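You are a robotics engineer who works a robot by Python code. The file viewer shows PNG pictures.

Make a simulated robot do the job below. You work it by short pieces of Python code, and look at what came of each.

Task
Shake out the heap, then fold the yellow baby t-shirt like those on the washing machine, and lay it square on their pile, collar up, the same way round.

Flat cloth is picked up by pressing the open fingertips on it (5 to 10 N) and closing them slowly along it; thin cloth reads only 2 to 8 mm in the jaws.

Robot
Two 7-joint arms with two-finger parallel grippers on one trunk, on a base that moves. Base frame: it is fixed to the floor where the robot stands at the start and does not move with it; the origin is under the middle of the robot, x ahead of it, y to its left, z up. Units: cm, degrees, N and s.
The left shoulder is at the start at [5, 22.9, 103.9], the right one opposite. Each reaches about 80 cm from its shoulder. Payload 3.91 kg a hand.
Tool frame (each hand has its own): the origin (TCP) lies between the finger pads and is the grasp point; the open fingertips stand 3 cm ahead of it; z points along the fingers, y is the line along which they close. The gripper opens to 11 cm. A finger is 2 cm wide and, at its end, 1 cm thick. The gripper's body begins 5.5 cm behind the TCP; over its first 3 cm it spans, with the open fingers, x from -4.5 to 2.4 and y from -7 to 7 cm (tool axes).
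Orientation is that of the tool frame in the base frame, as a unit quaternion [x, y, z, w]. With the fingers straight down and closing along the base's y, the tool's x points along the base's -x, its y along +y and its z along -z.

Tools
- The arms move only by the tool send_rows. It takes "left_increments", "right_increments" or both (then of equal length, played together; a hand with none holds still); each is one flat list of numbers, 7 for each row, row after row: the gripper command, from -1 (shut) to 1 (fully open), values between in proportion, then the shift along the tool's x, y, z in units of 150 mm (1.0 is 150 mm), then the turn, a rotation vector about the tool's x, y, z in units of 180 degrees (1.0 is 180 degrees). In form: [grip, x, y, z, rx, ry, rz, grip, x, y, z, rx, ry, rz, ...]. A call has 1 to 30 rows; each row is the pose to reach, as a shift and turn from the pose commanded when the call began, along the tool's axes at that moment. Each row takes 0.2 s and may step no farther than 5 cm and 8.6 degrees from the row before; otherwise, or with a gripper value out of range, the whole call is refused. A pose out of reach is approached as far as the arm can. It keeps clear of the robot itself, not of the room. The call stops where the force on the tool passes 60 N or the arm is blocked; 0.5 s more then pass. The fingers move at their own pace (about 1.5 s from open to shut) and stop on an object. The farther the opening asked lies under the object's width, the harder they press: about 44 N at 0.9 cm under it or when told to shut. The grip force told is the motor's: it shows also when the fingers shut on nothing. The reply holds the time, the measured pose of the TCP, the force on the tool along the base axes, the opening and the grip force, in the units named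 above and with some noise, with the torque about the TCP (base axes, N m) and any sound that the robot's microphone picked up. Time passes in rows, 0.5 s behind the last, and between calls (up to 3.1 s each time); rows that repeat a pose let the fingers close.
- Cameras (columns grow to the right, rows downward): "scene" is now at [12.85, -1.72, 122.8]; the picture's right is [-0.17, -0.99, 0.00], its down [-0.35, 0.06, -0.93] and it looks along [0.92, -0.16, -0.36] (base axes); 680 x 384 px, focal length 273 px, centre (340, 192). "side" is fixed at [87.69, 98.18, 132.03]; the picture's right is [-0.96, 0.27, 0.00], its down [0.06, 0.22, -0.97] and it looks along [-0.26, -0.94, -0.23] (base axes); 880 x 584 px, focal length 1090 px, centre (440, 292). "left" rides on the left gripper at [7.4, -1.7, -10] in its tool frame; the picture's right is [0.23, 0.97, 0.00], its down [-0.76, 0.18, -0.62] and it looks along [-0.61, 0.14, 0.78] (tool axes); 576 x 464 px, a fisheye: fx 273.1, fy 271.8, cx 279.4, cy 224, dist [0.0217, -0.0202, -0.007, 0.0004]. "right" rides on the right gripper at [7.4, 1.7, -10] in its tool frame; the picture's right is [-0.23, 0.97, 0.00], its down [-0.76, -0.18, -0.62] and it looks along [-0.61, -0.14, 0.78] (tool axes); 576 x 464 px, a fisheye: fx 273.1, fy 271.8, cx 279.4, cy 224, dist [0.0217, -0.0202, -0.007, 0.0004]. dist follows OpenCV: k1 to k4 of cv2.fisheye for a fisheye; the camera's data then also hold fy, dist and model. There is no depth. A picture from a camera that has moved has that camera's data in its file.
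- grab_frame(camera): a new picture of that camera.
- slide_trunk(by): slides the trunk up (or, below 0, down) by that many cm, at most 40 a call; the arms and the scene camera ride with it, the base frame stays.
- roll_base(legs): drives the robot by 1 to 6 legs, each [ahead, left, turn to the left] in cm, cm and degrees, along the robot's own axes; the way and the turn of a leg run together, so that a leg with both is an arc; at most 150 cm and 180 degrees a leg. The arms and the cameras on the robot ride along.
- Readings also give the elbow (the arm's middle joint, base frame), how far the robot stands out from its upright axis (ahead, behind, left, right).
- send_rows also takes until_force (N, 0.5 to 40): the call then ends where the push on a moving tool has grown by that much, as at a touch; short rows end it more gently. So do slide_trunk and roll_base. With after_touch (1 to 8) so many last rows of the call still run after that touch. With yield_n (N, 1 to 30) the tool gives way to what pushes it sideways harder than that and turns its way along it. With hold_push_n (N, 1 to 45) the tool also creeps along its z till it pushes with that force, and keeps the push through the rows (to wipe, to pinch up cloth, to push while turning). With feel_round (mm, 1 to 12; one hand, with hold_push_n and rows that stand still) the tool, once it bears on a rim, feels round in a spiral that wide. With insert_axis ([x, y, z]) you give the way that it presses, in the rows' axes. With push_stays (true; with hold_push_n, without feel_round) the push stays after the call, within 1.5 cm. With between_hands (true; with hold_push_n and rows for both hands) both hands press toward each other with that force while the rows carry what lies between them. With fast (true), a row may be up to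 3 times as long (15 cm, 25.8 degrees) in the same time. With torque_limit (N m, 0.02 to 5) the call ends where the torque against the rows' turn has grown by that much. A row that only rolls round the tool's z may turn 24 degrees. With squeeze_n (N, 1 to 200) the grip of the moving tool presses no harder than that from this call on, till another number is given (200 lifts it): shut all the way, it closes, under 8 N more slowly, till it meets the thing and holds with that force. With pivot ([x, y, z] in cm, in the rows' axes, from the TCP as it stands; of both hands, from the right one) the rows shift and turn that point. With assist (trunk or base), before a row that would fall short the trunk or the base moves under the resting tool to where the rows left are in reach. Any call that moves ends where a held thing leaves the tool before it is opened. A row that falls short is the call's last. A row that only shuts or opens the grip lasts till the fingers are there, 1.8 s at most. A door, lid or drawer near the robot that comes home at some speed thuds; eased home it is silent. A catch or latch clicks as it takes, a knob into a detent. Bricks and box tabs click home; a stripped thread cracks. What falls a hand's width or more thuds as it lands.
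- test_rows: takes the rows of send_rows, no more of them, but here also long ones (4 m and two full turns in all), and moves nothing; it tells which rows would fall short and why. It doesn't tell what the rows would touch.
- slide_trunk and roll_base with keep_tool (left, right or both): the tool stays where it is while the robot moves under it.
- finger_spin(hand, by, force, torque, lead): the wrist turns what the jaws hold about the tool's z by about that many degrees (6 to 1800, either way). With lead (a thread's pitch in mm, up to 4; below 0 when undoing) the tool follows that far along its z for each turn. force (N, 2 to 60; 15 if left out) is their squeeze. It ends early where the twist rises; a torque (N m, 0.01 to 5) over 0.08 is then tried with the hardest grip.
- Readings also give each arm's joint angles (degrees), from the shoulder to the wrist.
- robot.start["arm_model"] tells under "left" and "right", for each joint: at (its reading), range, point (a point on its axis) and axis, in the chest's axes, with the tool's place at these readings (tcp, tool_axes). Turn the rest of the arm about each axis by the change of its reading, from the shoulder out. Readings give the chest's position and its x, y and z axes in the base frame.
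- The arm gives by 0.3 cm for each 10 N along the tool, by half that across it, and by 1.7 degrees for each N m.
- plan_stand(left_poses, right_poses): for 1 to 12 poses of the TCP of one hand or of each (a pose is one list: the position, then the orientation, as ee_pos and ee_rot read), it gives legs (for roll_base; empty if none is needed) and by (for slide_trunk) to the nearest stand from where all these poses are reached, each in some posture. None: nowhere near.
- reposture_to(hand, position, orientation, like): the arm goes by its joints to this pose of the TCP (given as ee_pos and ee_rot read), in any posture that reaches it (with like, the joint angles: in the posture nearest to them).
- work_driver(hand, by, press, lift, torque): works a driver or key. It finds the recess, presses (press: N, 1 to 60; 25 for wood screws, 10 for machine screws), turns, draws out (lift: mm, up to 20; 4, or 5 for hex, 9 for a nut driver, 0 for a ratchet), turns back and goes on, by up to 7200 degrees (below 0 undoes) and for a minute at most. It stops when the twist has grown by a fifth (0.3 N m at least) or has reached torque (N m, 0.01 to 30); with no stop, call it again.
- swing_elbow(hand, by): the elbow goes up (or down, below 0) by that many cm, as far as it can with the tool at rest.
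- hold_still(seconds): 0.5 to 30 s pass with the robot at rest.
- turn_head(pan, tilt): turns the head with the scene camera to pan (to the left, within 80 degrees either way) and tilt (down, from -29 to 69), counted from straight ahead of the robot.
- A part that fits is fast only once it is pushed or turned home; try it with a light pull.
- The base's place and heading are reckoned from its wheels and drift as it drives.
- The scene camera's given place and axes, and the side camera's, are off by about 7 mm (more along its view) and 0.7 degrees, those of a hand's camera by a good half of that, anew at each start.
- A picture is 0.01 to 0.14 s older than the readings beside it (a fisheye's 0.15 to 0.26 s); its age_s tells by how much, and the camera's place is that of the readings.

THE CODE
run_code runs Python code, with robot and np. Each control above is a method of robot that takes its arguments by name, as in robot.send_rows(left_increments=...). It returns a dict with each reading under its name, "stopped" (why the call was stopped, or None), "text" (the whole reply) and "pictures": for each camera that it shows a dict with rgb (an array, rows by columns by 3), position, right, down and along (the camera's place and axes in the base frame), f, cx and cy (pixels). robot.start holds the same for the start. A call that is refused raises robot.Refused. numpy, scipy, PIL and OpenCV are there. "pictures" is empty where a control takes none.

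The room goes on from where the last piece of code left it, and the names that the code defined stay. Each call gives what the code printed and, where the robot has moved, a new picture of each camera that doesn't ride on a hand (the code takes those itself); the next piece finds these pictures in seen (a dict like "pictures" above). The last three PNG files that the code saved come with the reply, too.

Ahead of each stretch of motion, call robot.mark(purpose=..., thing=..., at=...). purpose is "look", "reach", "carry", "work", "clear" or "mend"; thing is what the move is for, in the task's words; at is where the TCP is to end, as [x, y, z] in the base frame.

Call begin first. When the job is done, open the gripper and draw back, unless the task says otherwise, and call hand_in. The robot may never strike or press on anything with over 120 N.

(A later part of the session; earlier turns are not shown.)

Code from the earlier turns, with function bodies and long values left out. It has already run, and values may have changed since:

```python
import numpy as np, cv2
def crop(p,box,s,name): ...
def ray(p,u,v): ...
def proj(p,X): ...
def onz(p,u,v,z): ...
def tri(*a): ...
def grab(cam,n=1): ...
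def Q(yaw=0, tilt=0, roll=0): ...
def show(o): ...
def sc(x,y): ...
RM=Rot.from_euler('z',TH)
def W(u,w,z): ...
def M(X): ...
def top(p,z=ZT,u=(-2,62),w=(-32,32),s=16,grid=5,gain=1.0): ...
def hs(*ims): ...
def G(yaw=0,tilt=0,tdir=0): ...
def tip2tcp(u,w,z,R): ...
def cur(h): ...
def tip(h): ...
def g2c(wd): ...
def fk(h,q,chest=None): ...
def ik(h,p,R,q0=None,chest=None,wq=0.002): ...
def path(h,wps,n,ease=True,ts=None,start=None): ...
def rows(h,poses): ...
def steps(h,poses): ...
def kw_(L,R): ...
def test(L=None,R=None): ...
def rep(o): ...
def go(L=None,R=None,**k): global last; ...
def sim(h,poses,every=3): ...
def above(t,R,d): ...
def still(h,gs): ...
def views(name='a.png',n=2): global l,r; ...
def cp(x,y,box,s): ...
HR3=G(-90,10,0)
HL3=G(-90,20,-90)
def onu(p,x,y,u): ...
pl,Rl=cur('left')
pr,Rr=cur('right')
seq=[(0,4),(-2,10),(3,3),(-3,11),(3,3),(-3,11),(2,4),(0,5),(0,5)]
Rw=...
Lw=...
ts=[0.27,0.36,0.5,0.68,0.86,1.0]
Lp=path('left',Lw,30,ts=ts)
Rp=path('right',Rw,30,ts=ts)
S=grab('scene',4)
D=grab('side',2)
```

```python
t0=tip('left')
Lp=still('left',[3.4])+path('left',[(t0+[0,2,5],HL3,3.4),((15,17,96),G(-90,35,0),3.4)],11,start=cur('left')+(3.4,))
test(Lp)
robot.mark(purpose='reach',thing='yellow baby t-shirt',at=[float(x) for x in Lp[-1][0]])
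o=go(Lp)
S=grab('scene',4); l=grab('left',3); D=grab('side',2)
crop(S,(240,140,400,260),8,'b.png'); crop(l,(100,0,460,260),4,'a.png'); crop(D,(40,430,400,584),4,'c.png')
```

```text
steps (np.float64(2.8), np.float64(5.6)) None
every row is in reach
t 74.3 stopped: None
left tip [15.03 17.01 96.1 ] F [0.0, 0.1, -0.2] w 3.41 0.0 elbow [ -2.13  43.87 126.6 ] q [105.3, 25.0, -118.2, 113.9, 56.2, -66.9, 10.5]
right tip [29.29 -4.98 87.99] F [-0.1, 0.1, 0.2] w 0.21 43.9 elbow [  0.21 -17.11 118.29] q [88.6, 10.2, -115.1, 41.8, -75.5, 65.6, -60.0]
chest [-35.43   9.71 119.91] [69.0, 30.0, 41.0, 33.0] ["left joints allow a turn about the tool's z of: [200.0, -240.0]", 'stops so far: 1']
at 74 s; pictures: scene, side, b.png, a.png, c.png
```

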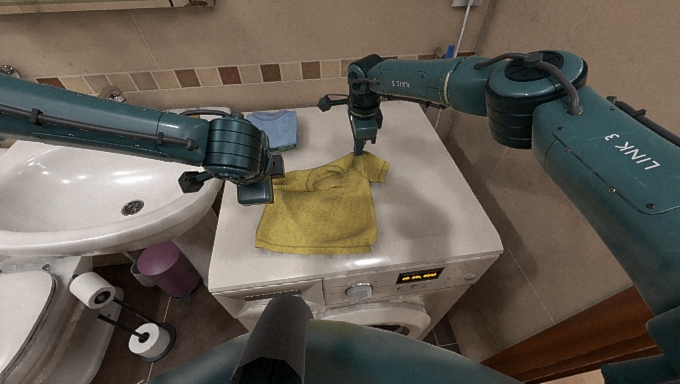

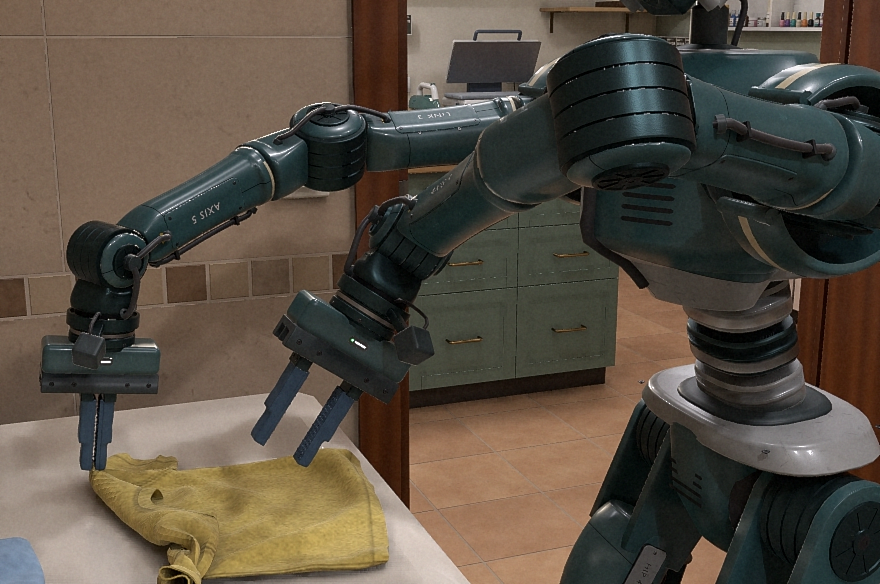

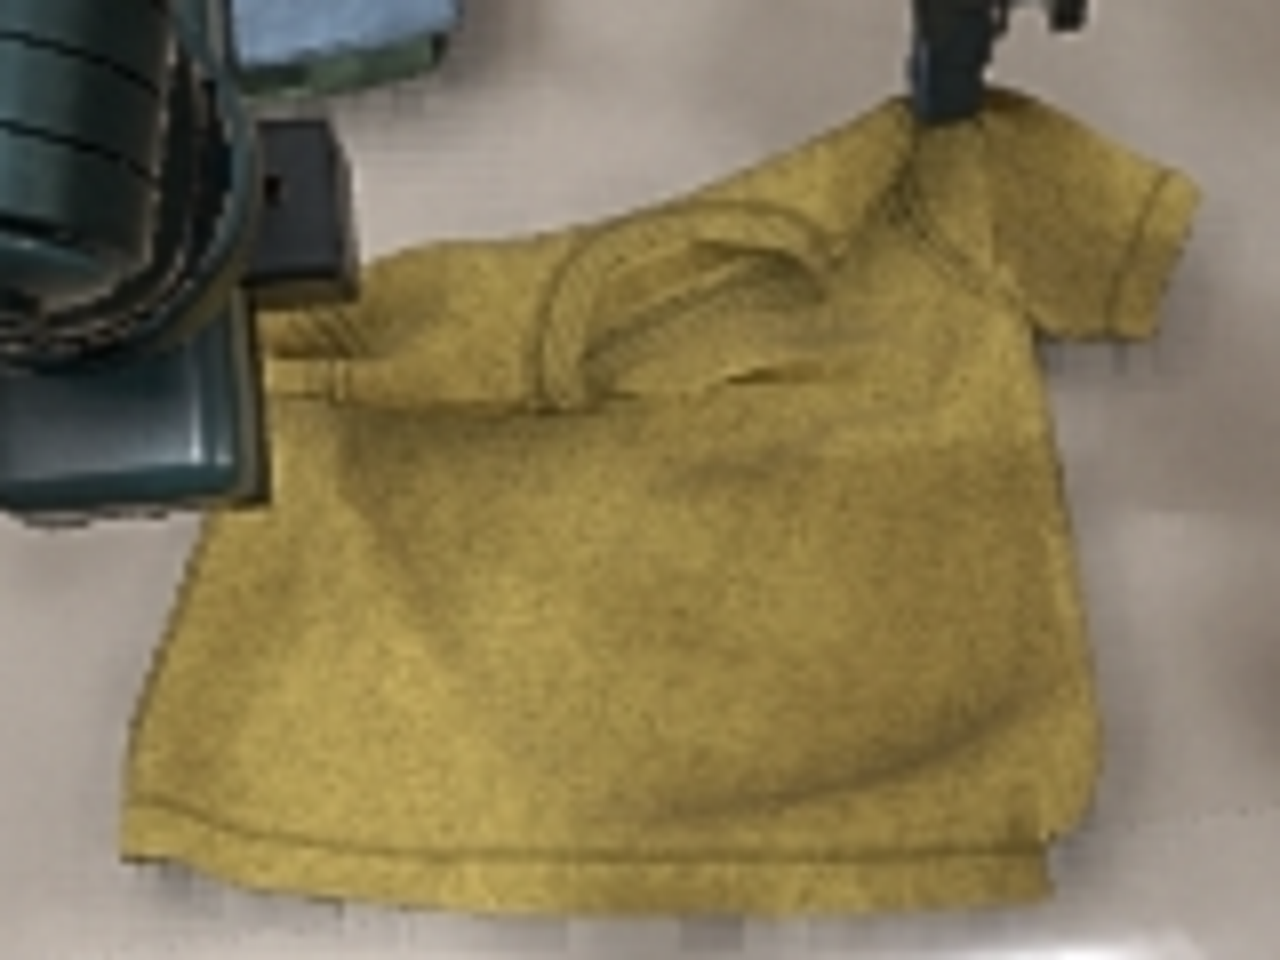

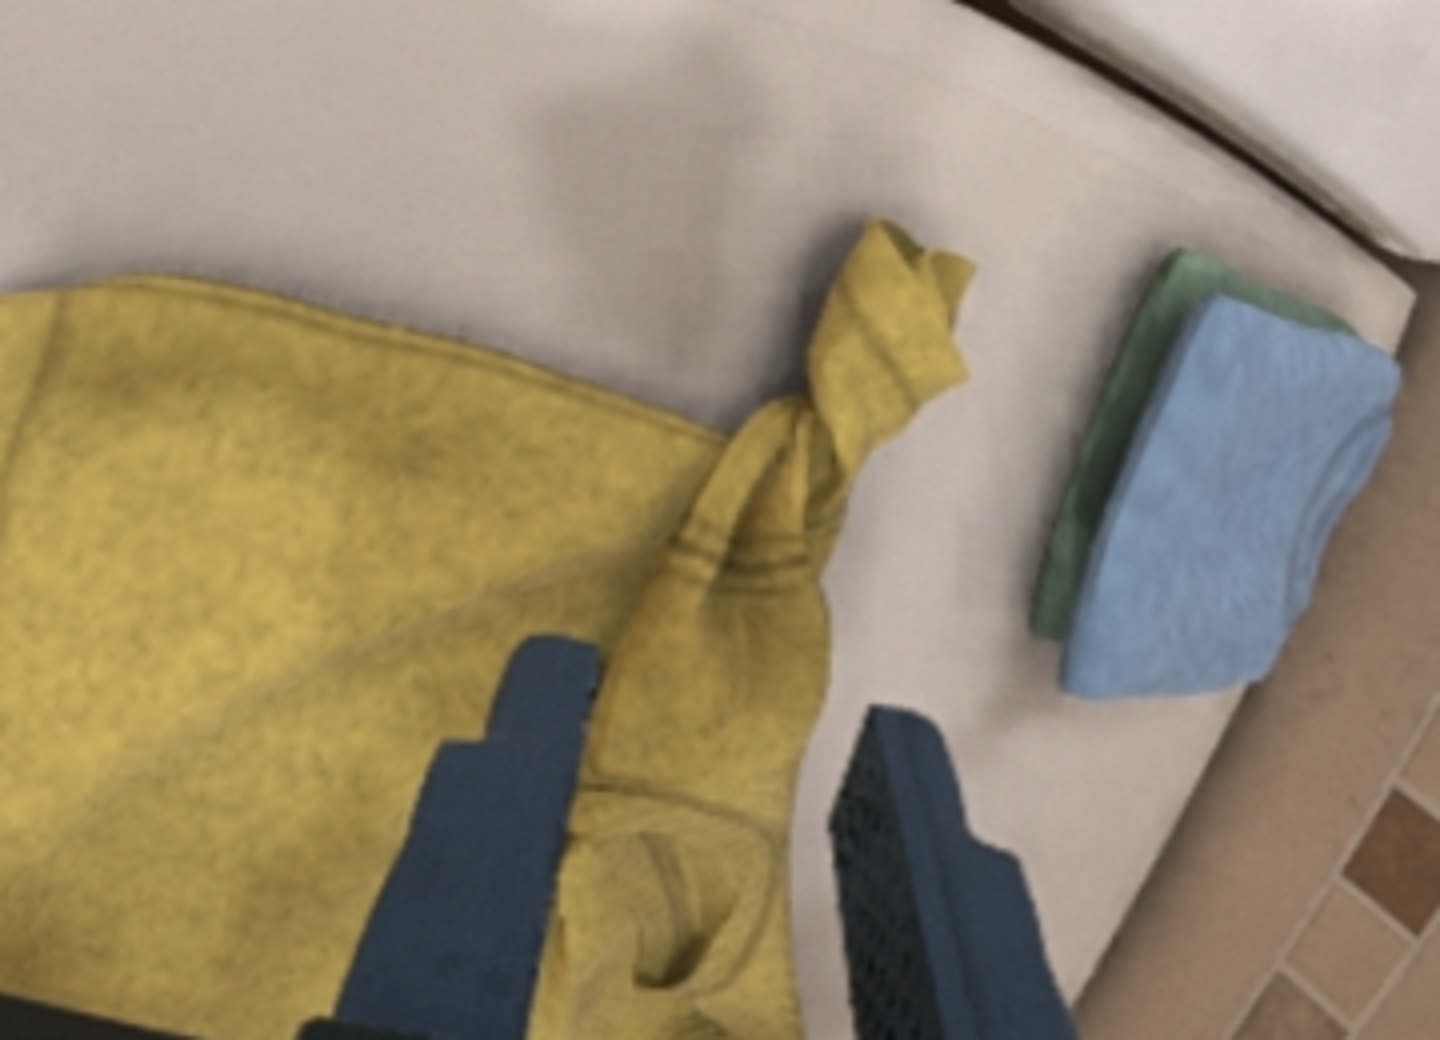

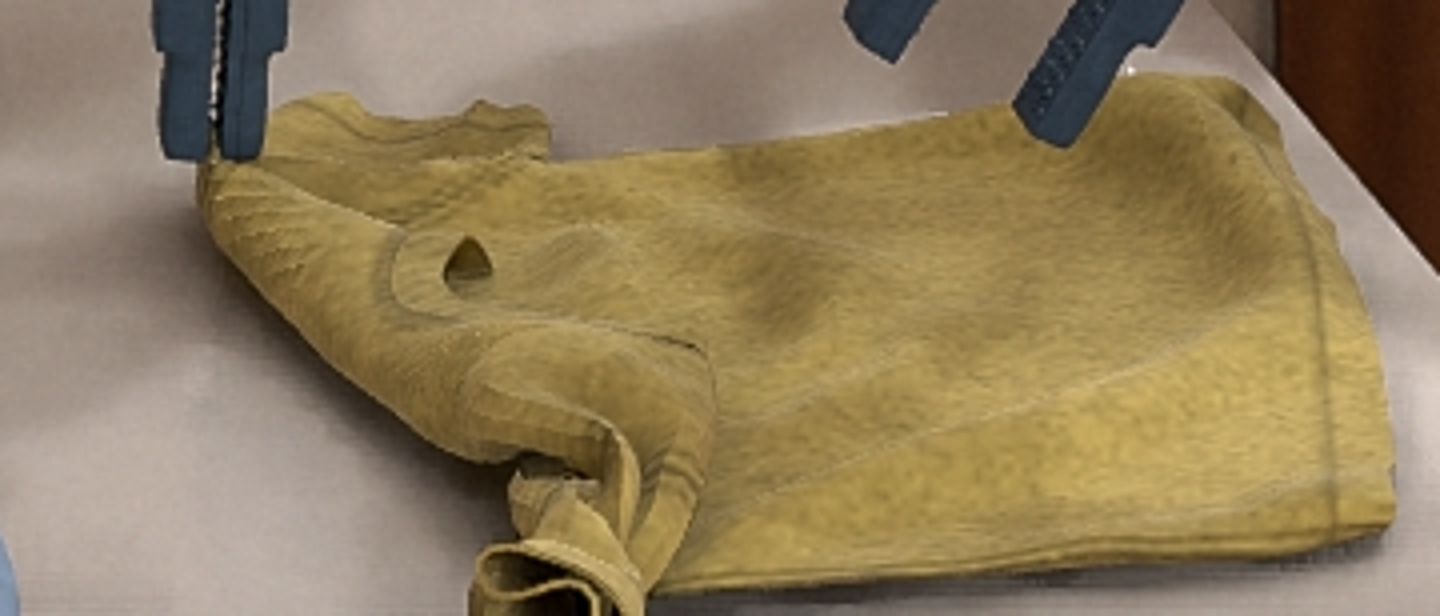

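```python
bs=(240,140);bl=(100,0);bd=(40,430)
for nm,a,b,c in [('seam edge',(335,402),(670,562),(697,492)),('seam ridge',(335,362),(715,578),(665,470)),('neck seam',(528,410),(582,783),(710,372)),('hem L',(122,858),None,(1393,525))]:
    A=[(S,*cp(*a,bs,8)),(D,*cp(*c,bd,4))]+([(l,*cp(*b,bl,4))] if b else [])
    X,e=tri(*A); print(nm,M(X),e)
    if b: X,e=tri(A[0],A[2]); print('   S+l',M(X),e); X,e=tri(A[1],A[2]); print('   D+l',M(X),e)
top(l,87,(10,34),(4,28),40,gain=1.1).save('a.png')
p,R=cur('left'); print([proj(D,p+R.apply([0,s*2.2,3])) for s in (-1,1)], cp(1040,130,bd,4),cp(870,40,bd,4))
p,R=cur('right'); print(proj(D,p+R.apply([0,0,3])),cp(213,158,bd,4),proj(S,p+R.apply([0,-1,3])),cp(948,120,bs,8))
crop(D,(150,500,260,584),10,'b.png')
```

```text
seam edge [20.92 15.42 86.91] [0.31, 0.37, 0.35]
   S+l [20.07 15.61 87.65] [0.06, 0.06]
   D+l [21.03 14.98 86.66] [0.25, 0.25]
seam ridge [21.69 15.33 87.64] [0.27, 0.23, 0.33]
   S+l [20.88 15.49 88.39] [0.11, 0.11]
   D+l [21.77 14.92 87.37] [0.14, 0.14]
neck seam [19.53  9.73 87.13] [0.37, 0.41, 0.46]
   S+l [18.67 10.08 87.94] [0.06, 0.06]
   D+l [19.7   8.9  86.65] [0.2, 0.2]
hem L [ 6.78 21.14 86.22] [0.19, 0.19]
[array([304.47, 464.61]), array([262.95, 442.96])] (299.625, 462.125) (257.125, 439.625)
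[ 99.7  471.88] (92.875, 469.125) [361.41 157.67] (358.0625, 154.5625)
at 74 s; pictures: a.png, b.png
```

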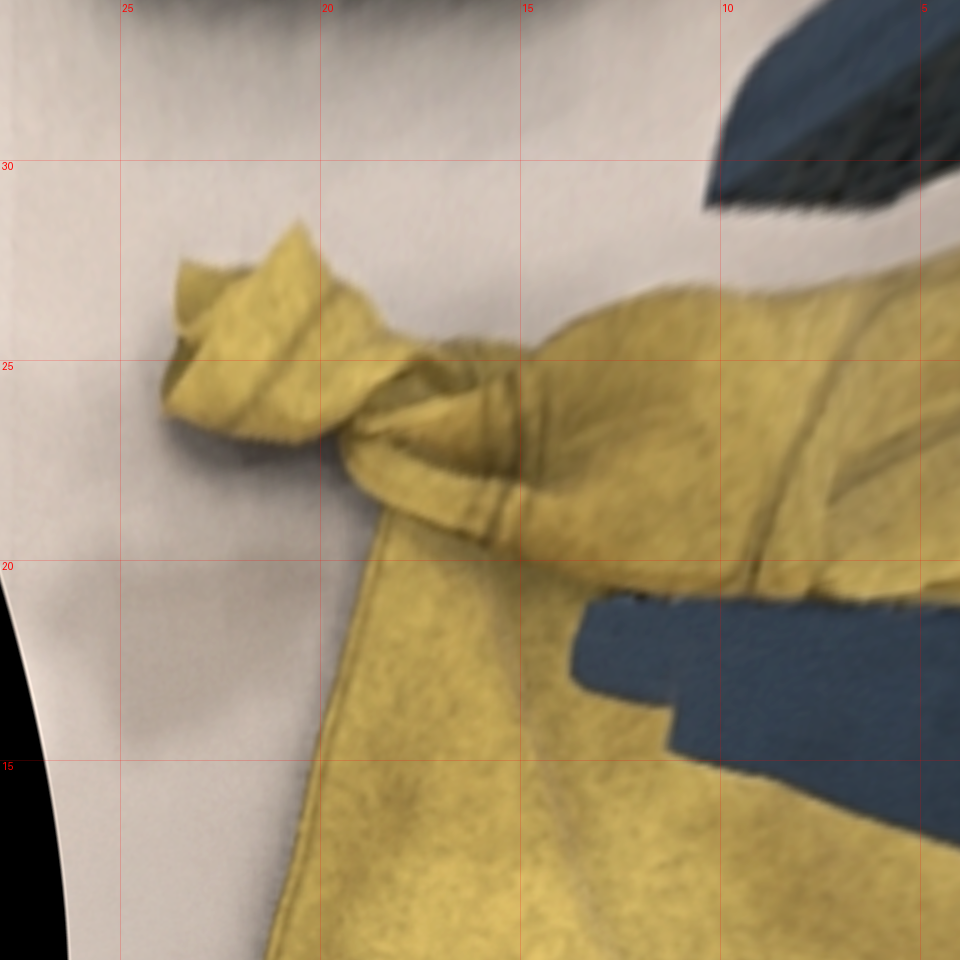

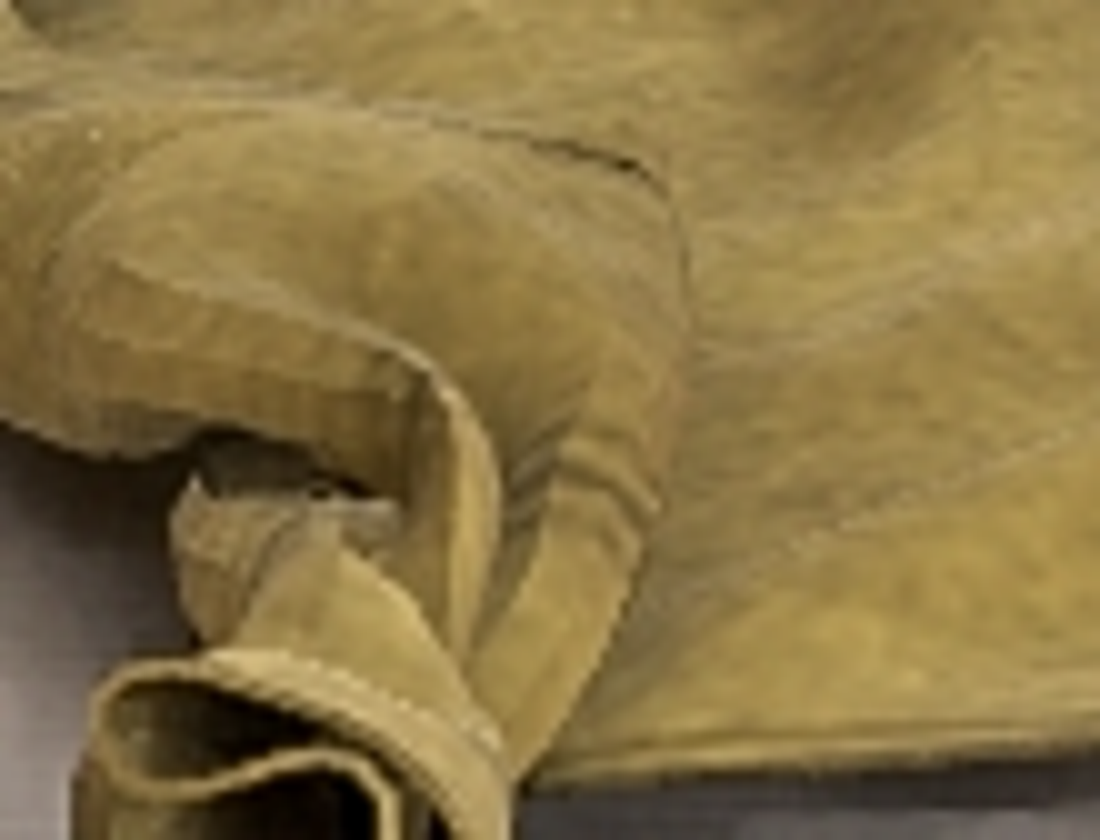

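```python
_grab=grab
OFF={'scene':(-2.3,-2.2),'side':(-5.8,-2.9)}
def grab(cam,n=1):
    p=_grab(cam,n)
    if cam in OFF: p['cx']+=OFF[cam][0]; p['cy']+=OFF[cam][1]
    return p
S=grab('scene',4); D=grab('side',2)
for nm,a,b,c in [('seam edge',(335,402),(670,562),(150+655/10,500+510/10)),('seam ridge',(335,362),(715,578),(150+562/10,500+455/10)),('neck seam',(528,410),(582,783),None)]:
    A=[(S,*cp(*a,bs,8)),(l,*cp(*b,bl,4))]+([(D,c[0]-.5,c[1]-.5)] if c else [])
    X,e=tri(*A); print(nm,M(X),e)
    X,e=tri(*A[:2]); print('   S+l',M(X),e)
    if c: X,e=tri(*A[1:]); print('   D+l',M(X),e)
X,e=tri((S,*cp(122,858,bs,8)),(D,*cp(1393,525,bd,4))); print('hem L',M(X),e)
# side seam close to the armpit
X,e=tri((l,*cp(722,438,bl,4)),(D,150+52-.5,500+77.5-.5)); print('side seam',M(X),e)
```

```text
seam edge [20.56 15.2  86.7 ] [0.23, 0.13, 0.11]
   S+l [20.6  15.22 86.58] [0.17, 0.17]
   D+l [20.64 15.24 86.82] [0.0, 0.0]
seam ridge [21.4  15.1  87.41] [0.14, 0.13, 0.01]
   S+l [21.42 15.09 87.38] [0.14, 0.14]
   D+l [21.44 15.13 87.49] [0.05, 0.05]
neck seam [18.97  9.58 87.11] [0.17, 0.17]
   S+l [18.97  9.58 87.11] [0.17, 0.17]
hem L [ 6.3  20.83 85.78] [0.02, 0.02]
side seam [22.24 17.91 85.79] [0.12, 0.12]
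at 74 s; pictures: none, as the robot has not moved
```

```python
GP=G(-105,4,0)
tl=np.array([21.0,14.6,86.25])
Lp=path('left',[((20.6,14.8,91),GP,3.2),(tl+[0,0,1.6],GP,3.2)],9)
robot.mark(purpose='reach',thing='yellow baby t-shirt',at=[float(x) for x in tip2tcp(*tl,GP)])
o=go(Lp)
o=go(path('left',[(tl,GP,3.2)],4,ease=False),until_force=2.5)
l=grab('left',2); D=grab('side',2)
crop(l,(160,60,400,240),5,'a.png'); crop(D,(130,480,290,584),8,'b.png')
```

```text
t 76.5 stopped: None
left tip [20.88 14.6  87.68] F [0.1, 0.3, -0.3] w 3.11 0.2 elbow [  0.56  36.03 119.19] q [90.0, 10.2, -111.4, 64.2, 96.4, -68.5, -51.1]
right tip [29.3  -4.99 88.  ] F [-0.1, 0.2, 0.3] w 0.21 43.7 elbow [  0.21 -17.11 118.29] q [88.6, 10.2, -115.1, 41.8, -75.5, 65.6, -60.0]
chest [-35.42   9.71 119.9 ] [69.0, 30.0, 34.0, 34.0] ["left joints allow a turn about the tool's z of: [120.0, -230.0]", 'stops so far: 1']
t 77.8 stopped: None
left tip [21.09 14.59 86.3 ] F [-0.1, 0.0, 0.2] w 3.11 0.0 elbow [  0.62  35.52 118.58] q [88.6, 9.2, -112.7, 62.2, 96.4, -66.7, -51.8]
right tip [29.3  -5.01 87.98] F [0.2, -0.4, 0.3] w 0.21 44.3 elbow [  0.22 -17.05 118.39] q [88.3, 10.1, -115.1, 41.5, -75.6, 65.4, -60.1]
chest [-35.43   9.72 120.16] [69.0, 30.0, 33.0, 33.0] ["left joints allow a turn about the tool's z of: [120.0, -230.0]", 'stops so far: 1']
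at 78 s; pictures: scene, side, a.png, b.png
```

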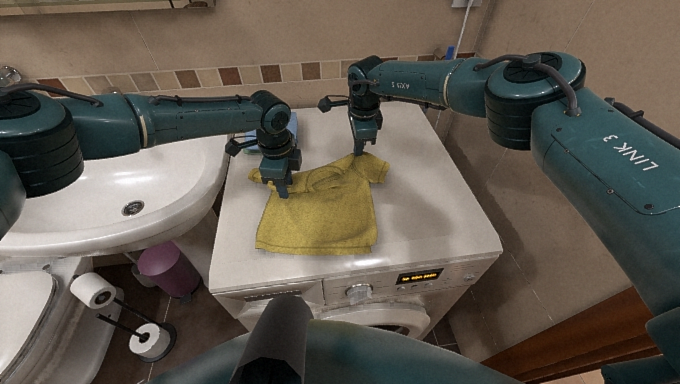

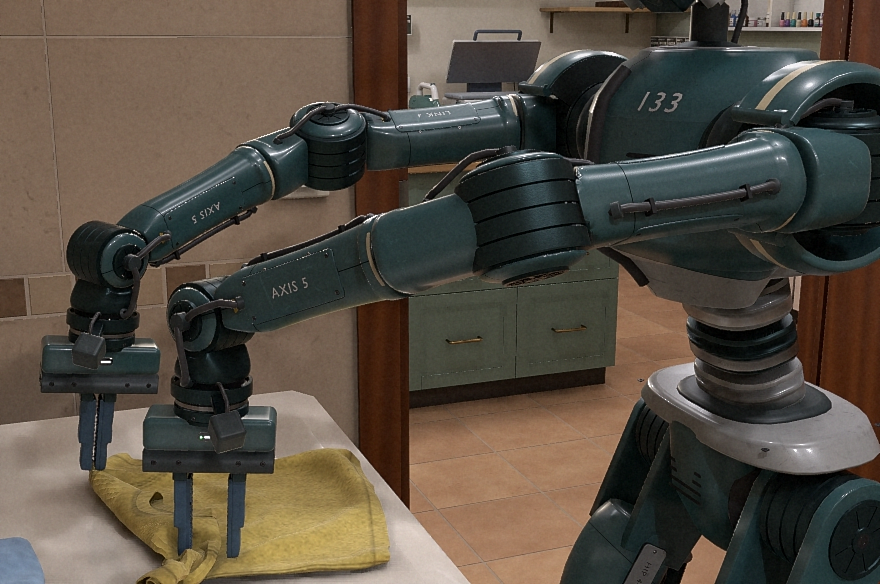

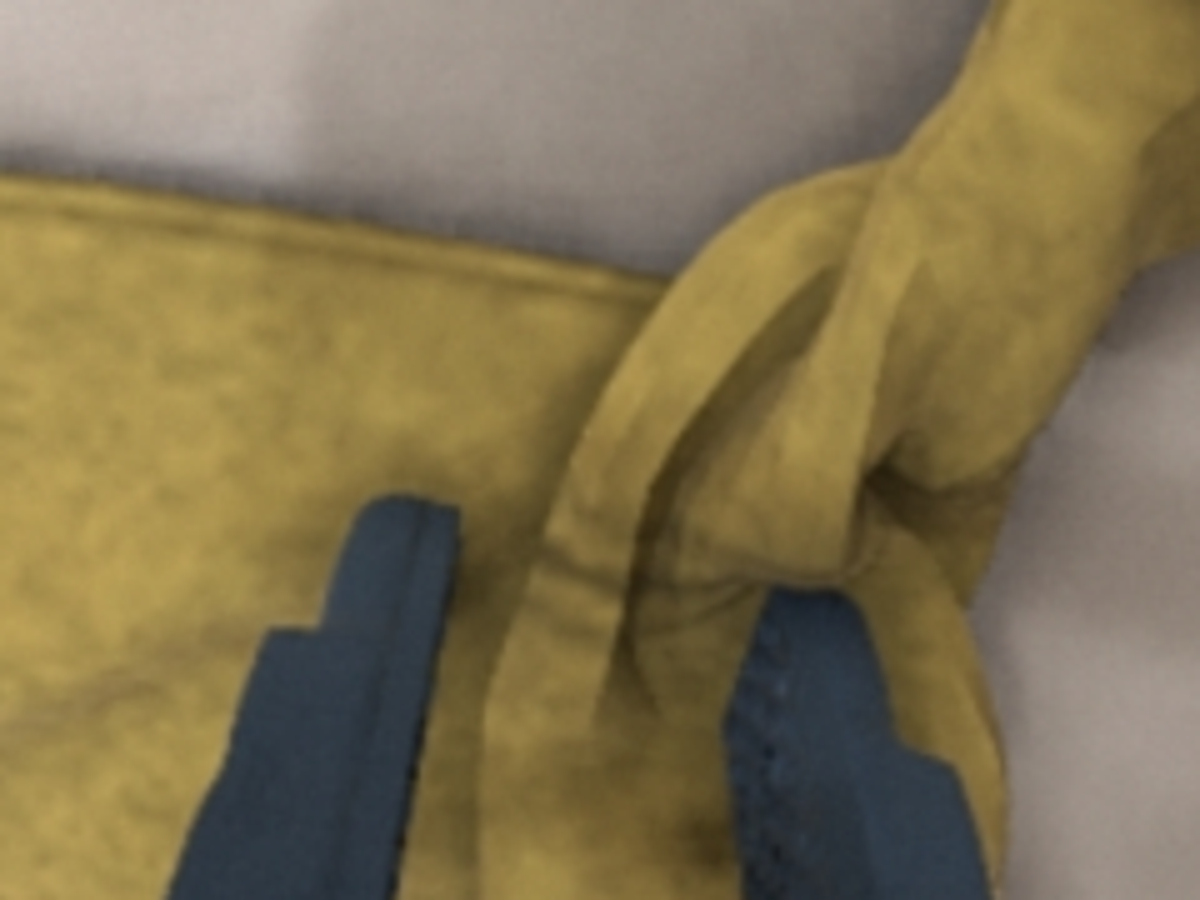

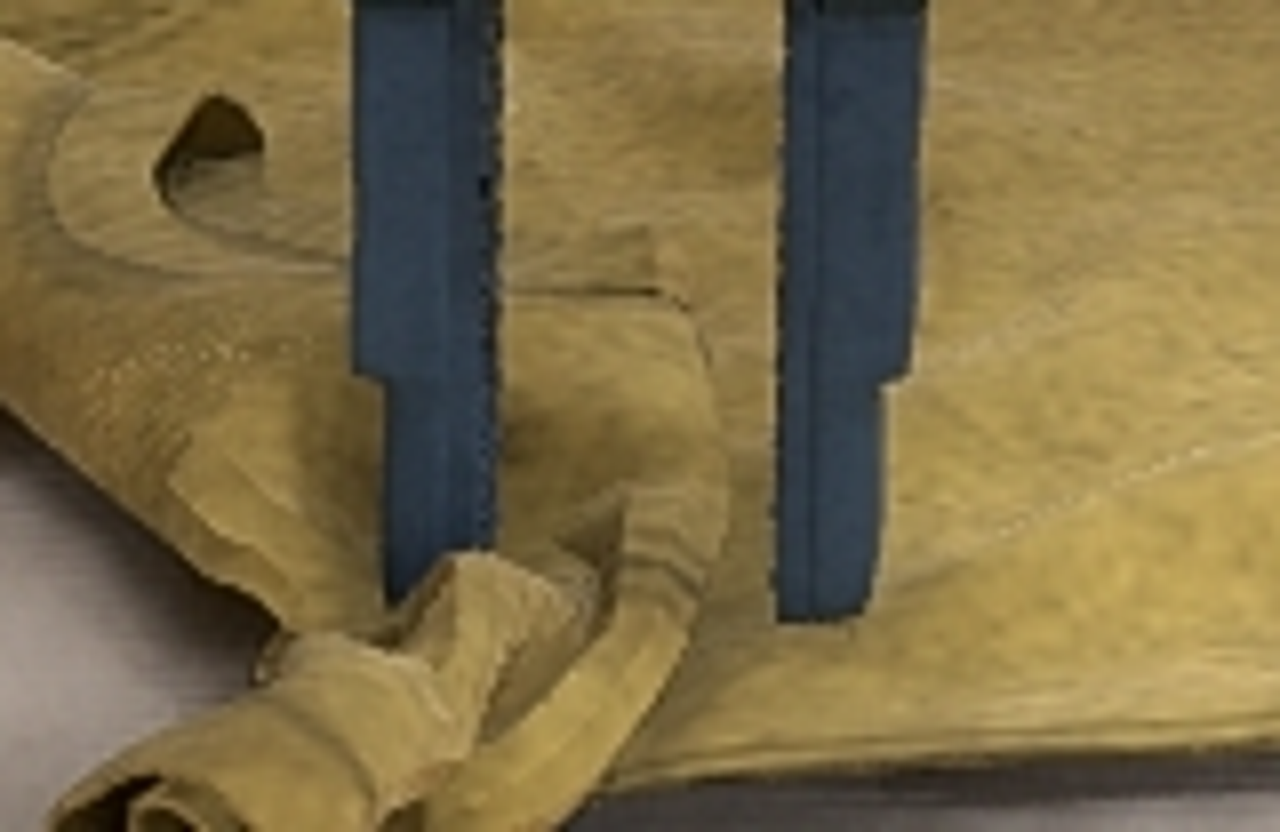

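```python
t0=tip('left')
Lp=path('left',[(t0+[0.8,-0.2,-0.05],GP,0)],6,ease=False); Lp+=[Lp[-1]]*2
robot.mark(purpose='work',thing='yellow baby t-shirt',at=[float(x) for x in Lp[-1][0]])
o=go(Lp)
if o['left_gripper_width']>0.12:
    o=go(path('left',[((24,15.5,94),G(-95,4,0),0)],6))
l=grab('left',2); D=grab('side',2); S=grab('scene',2)
crop(l,(130,40,430,260),4,'a.png'); crop(D,(60,400,400,584),4,'b.png')
```

```text
t 79.6 stopped: None
left tip [21.87 14.31 86.31] F [-0.3, -0.1, 1.7] w 0.28 43.9 elbow [  0.63  34.72 118.3 ] q [87.9, 7.8, -112.1, 58.9, 96.8, -67.3, -53.6]
right tip [29.28 -5.   88.  ] F [-0.1, -0.3, 0.3] w 0.21 43.7 elbow [  0.22 -17.05 118.39] q [88.3, 10.0, -115.1, 41.5, -75.6, 65.4, -60.1]
chest [-35.44   9.72 120.16] [69.0, 30.0, 33.0, 33.0] ["left joints allow a turn about the tool's z of: [110.0, -230.0]", 'stops so far: 1']
t 81.4 stopped: None
left tip [23.94 15.56 93.98] F [-0.1, -0.3, -0.2] w 0.28 44.8 elbow [  0.58  35.41 122.  ] q [95.3, 9.1, -109.7, 57.1, 102.2, -74.4, -48.7]
right tip [29.3 -5.  88. ] F [0.1, 0.1, 0.1] w 0.21 45.0 elbow [  0.21 -17.12 118.32] q [88.6, 10.2, -115.0, 41.8, -75.5, 65.7, -60.0]
chest [-35.41   9.69 119.88] [69.0, 30.0, 33.0, 34.0] ["left joints allow a turn about the tool's z of: [120.0, -230.0]", 'stops so far: 1']
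at 82 s; pictures: scene, side, a.png, b.png
```

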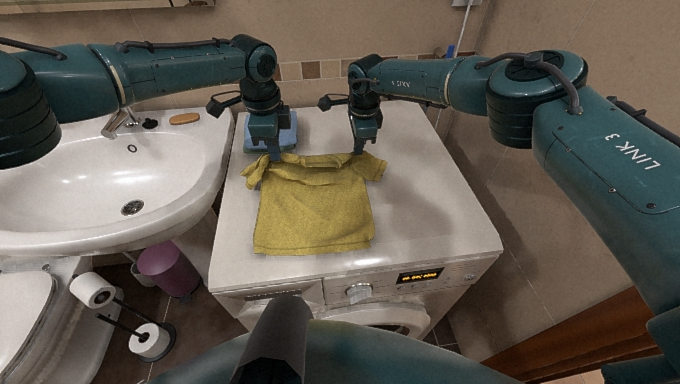

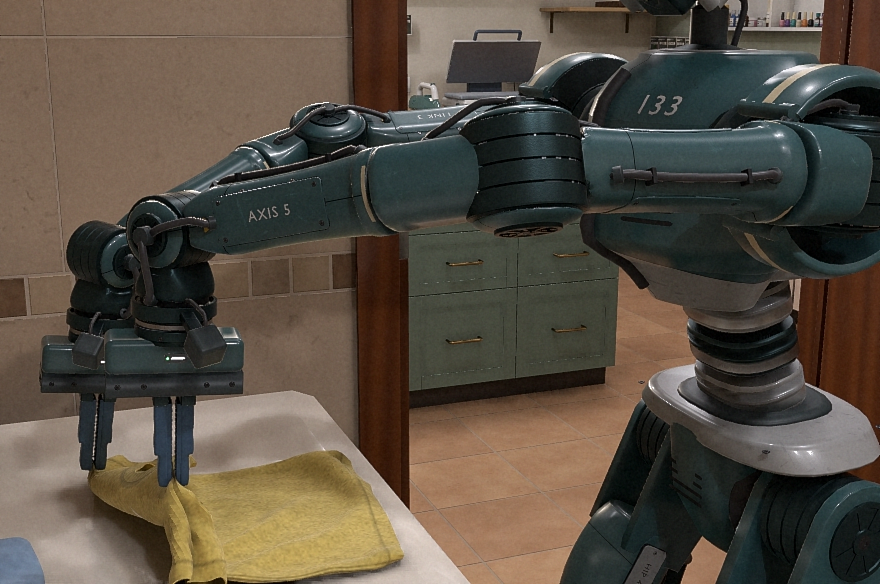

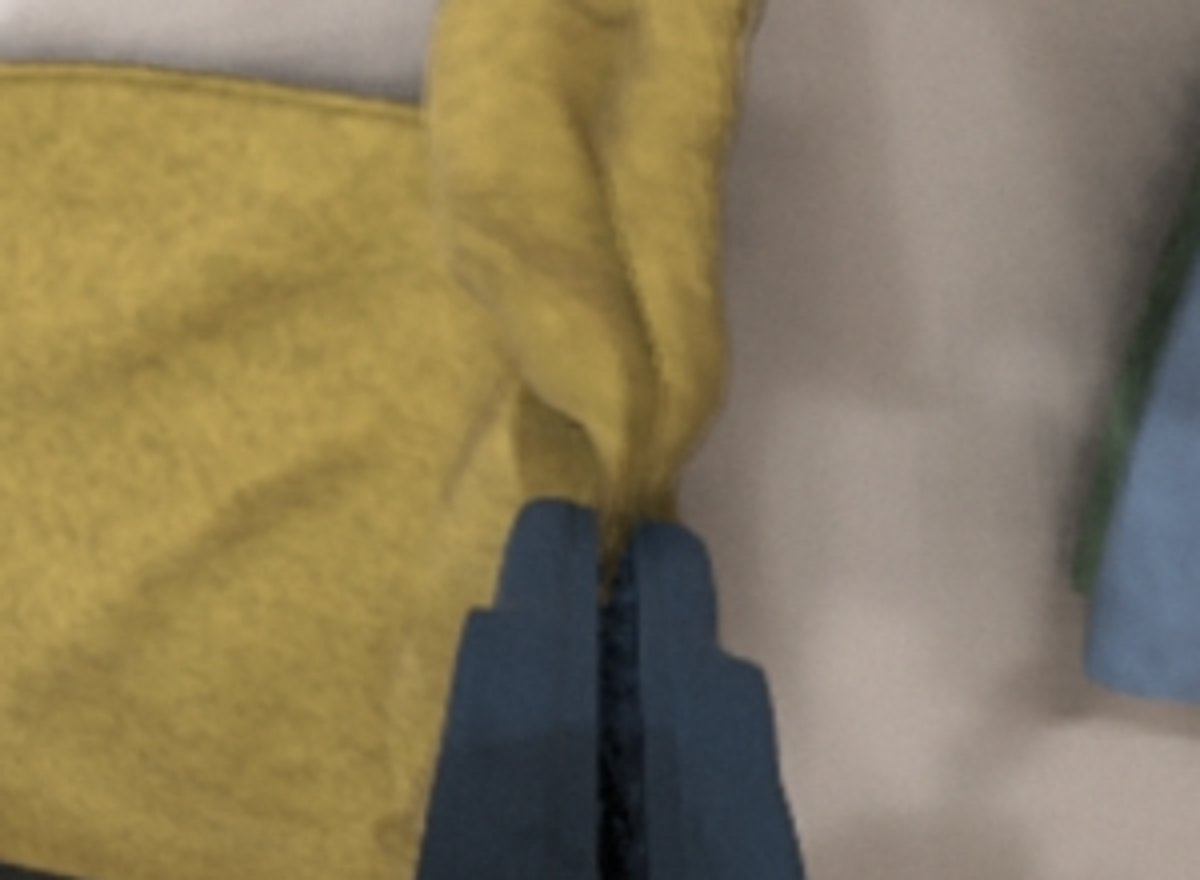

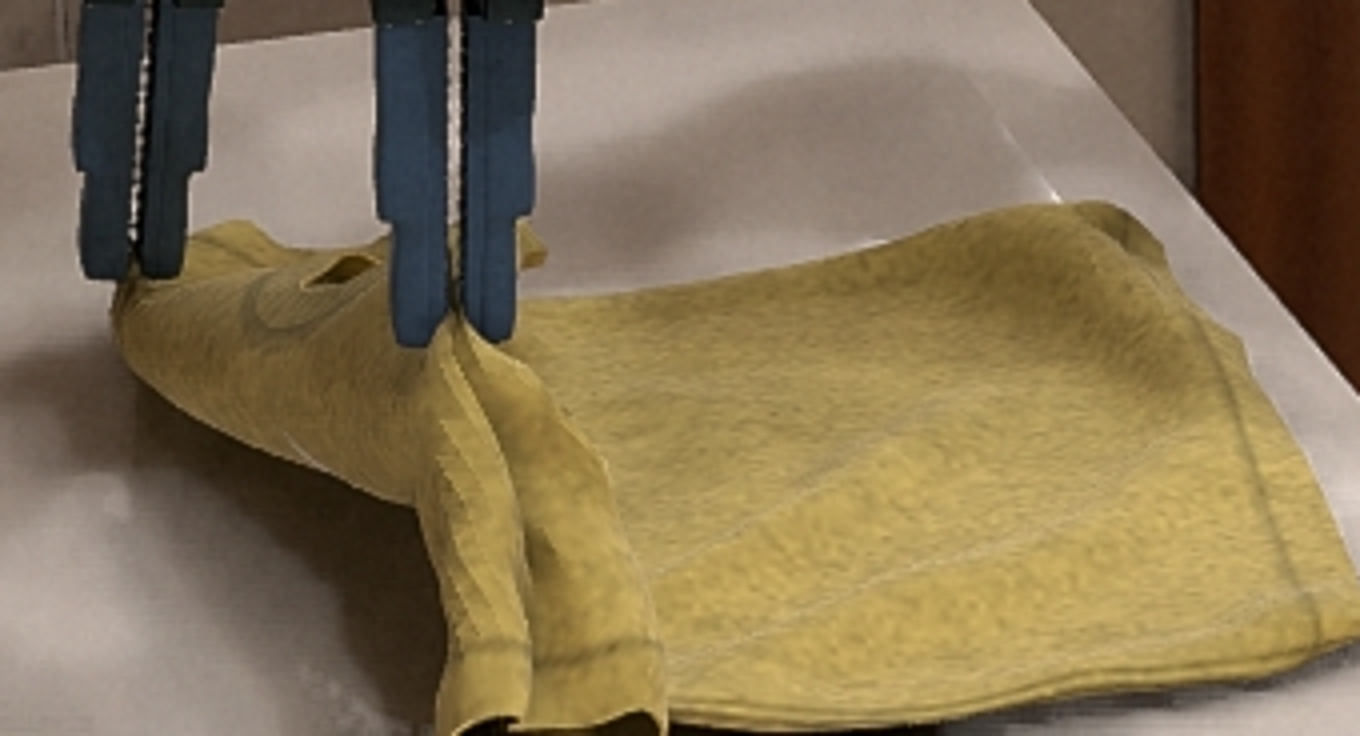

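```python
HV=G(-90,5,0)
Lp=path('left',[((20,17,104),HV,0),((10,18,120),HV,0)],13,ts=[0.42,1]); Rp=path('right',[((21.5,-3.7,103),HV,0),((10,-3,120),HV,0)],13,ts=[0.42,1])
robot.mark(purpose='work',thing='yellow baby t-shirt',at=[float(x) for x in Rp[-1][0]])
seq=[(1.5,6),(-2,0.5),(2,6),(-1,0.5),(0,0),(0,0)]
Lp+=[(Lp[-1][0]+RM.apply([a,0,b]),HV,0) for a,b in seq]; Rp+=[(Rp[-1][0]+RM.apply([a,0,b]),HV,0) for a,b in seq]
test(Lp,Rp)
o=go(Lp,Rp,fast=True)
D=grab('side',1); S=grab('scene',1)
crop(S,(140,0,460,260),4,'a.png'); crop(D,(140,60,420,520),2,'b.png')
```

```text
steps (np.float64(6.8), np.float64(1.2)) (np.float64(6.8), np.float64(0.6))
every row is in reach
t 86.0 stopped: None
left tip [  9.95  18.02 119.96] F [0.1, 0.1, -0.5] w 0.28 44.3 elbow [ -6.46  43.71 136.41] q [125.4, 25.0, -97.9, 88.1, 117.4, -96.4, -27.1]
right tip [  9.84  -3.02 119.98] F [0.1, -0.2, -0.1] w 0.21 43.8 elbow [ -9.47 -27.17 137.9 ] q [131.6, 29.9, -106.5, 91.3, -58.8, 92.5, -33.1]
chest [-35.46   9.7  119.88] [50.0, 30.0, 41.0, 43.0] ["left joints allow a turn about the tool's z of: [150.0, -220.0]", "right joints allow a turn about the tool's z of: [220.0, -140.0]", 'stops so far: 1']
at 86 s; pictures: scene, side, a.png, b.png
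```

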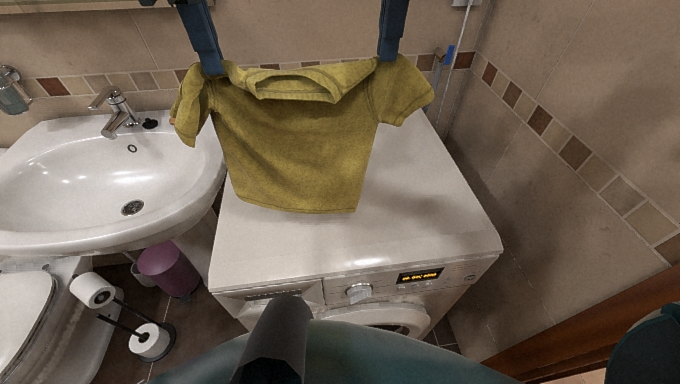

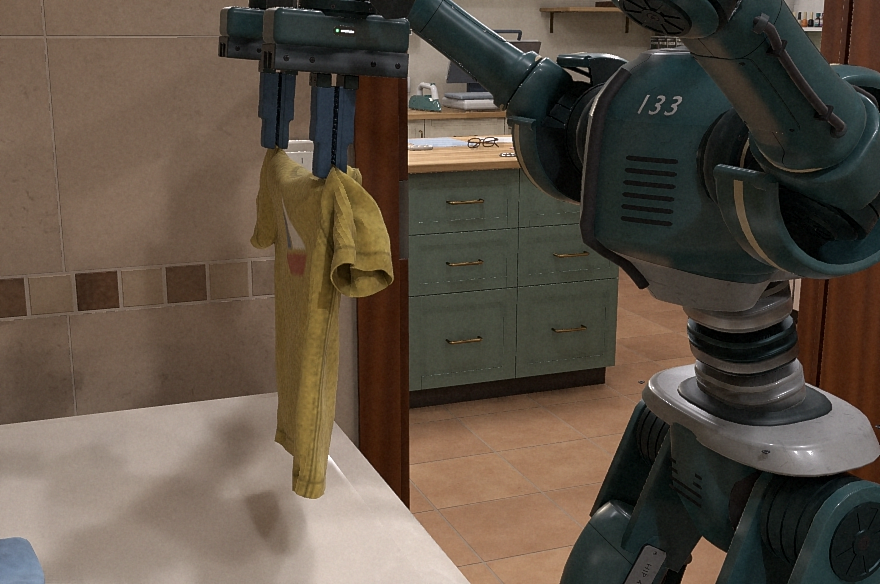

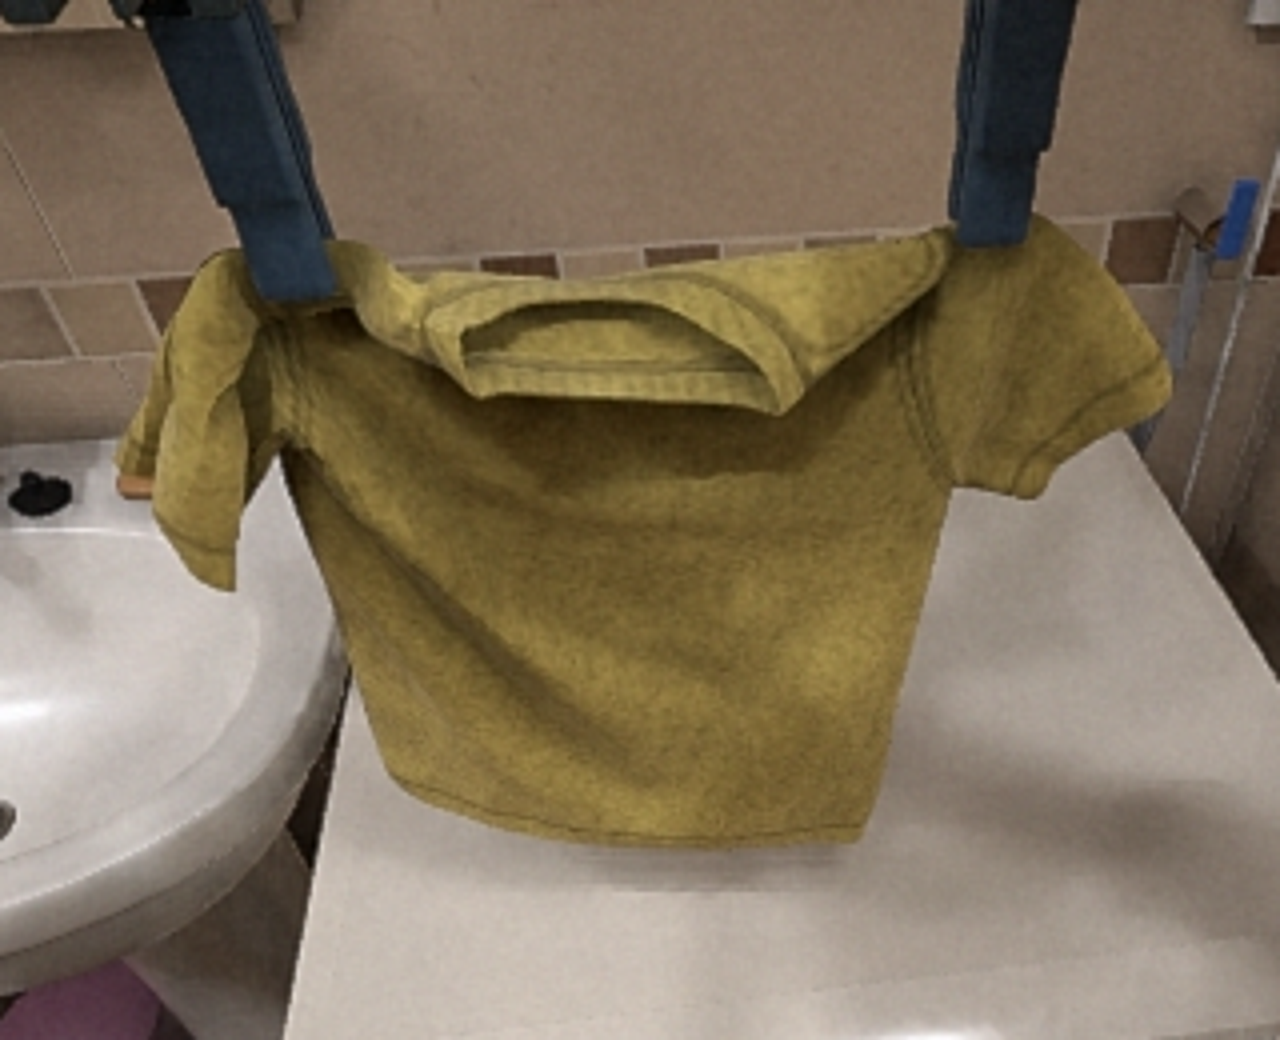

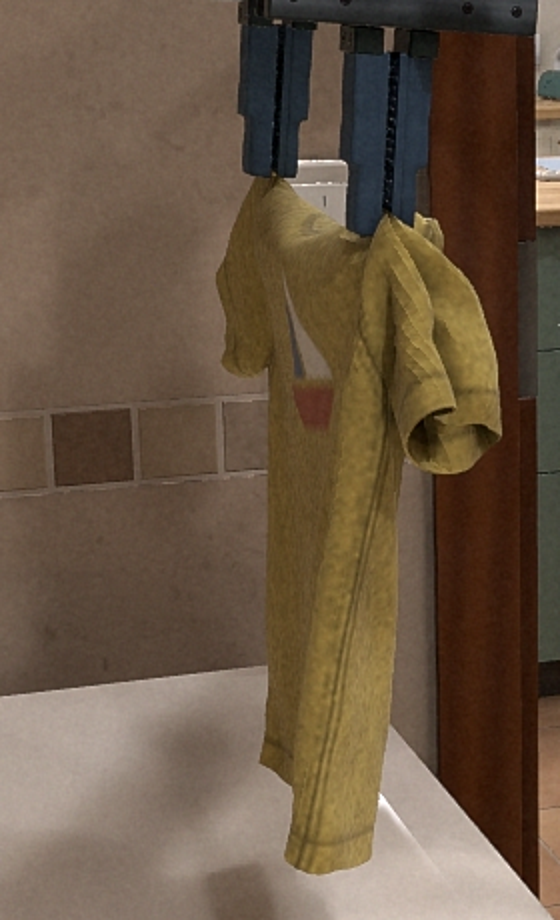

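```python
D=grab('side',2); S=grab('scene',3)
crop(S,(140,0,460,260),4,'a.png'); crop(D,(140,60,420,520),2,'b.png')
bs=(140,0); bd=(140,60)
for nm,a,c in [('hemR',(862,840),(262,762)),('hemL',(388,772),(305,872)),('cuffR low',(1035,495),(235,372)),('cuffL',(232,590),(500,432)),('neckR',(780,413),None)]:
    if c: X,e=tri((S,*cp(*a,bs,4)),(D,*cp(*c,bd,2))); print(nm,M(X),e)
    else: print(nm,onu(S,*cp(*a,bs,4),6))
print(onu(S,*cp(950,487,bs,4),10),onu(S,*cp(280,445,bs,4),10))
```

```text
hemR [10.99 -0.8  89.36] [0.95, 0.95]
hemL [14.8  22.81 93.92] [0.59, 0.59]
cuffR low [ 10.97  -6.6  109.48] [0.28, 0.28]
cuffL [  6.14  22.2  111.98] [0.26, 0.26]
neckR [  6.     4.32 116.57]
[ 10.    -2.71 110.55] [ 10.    20.53 114.49]
at 88 s; pictures: a.png, b.png
```

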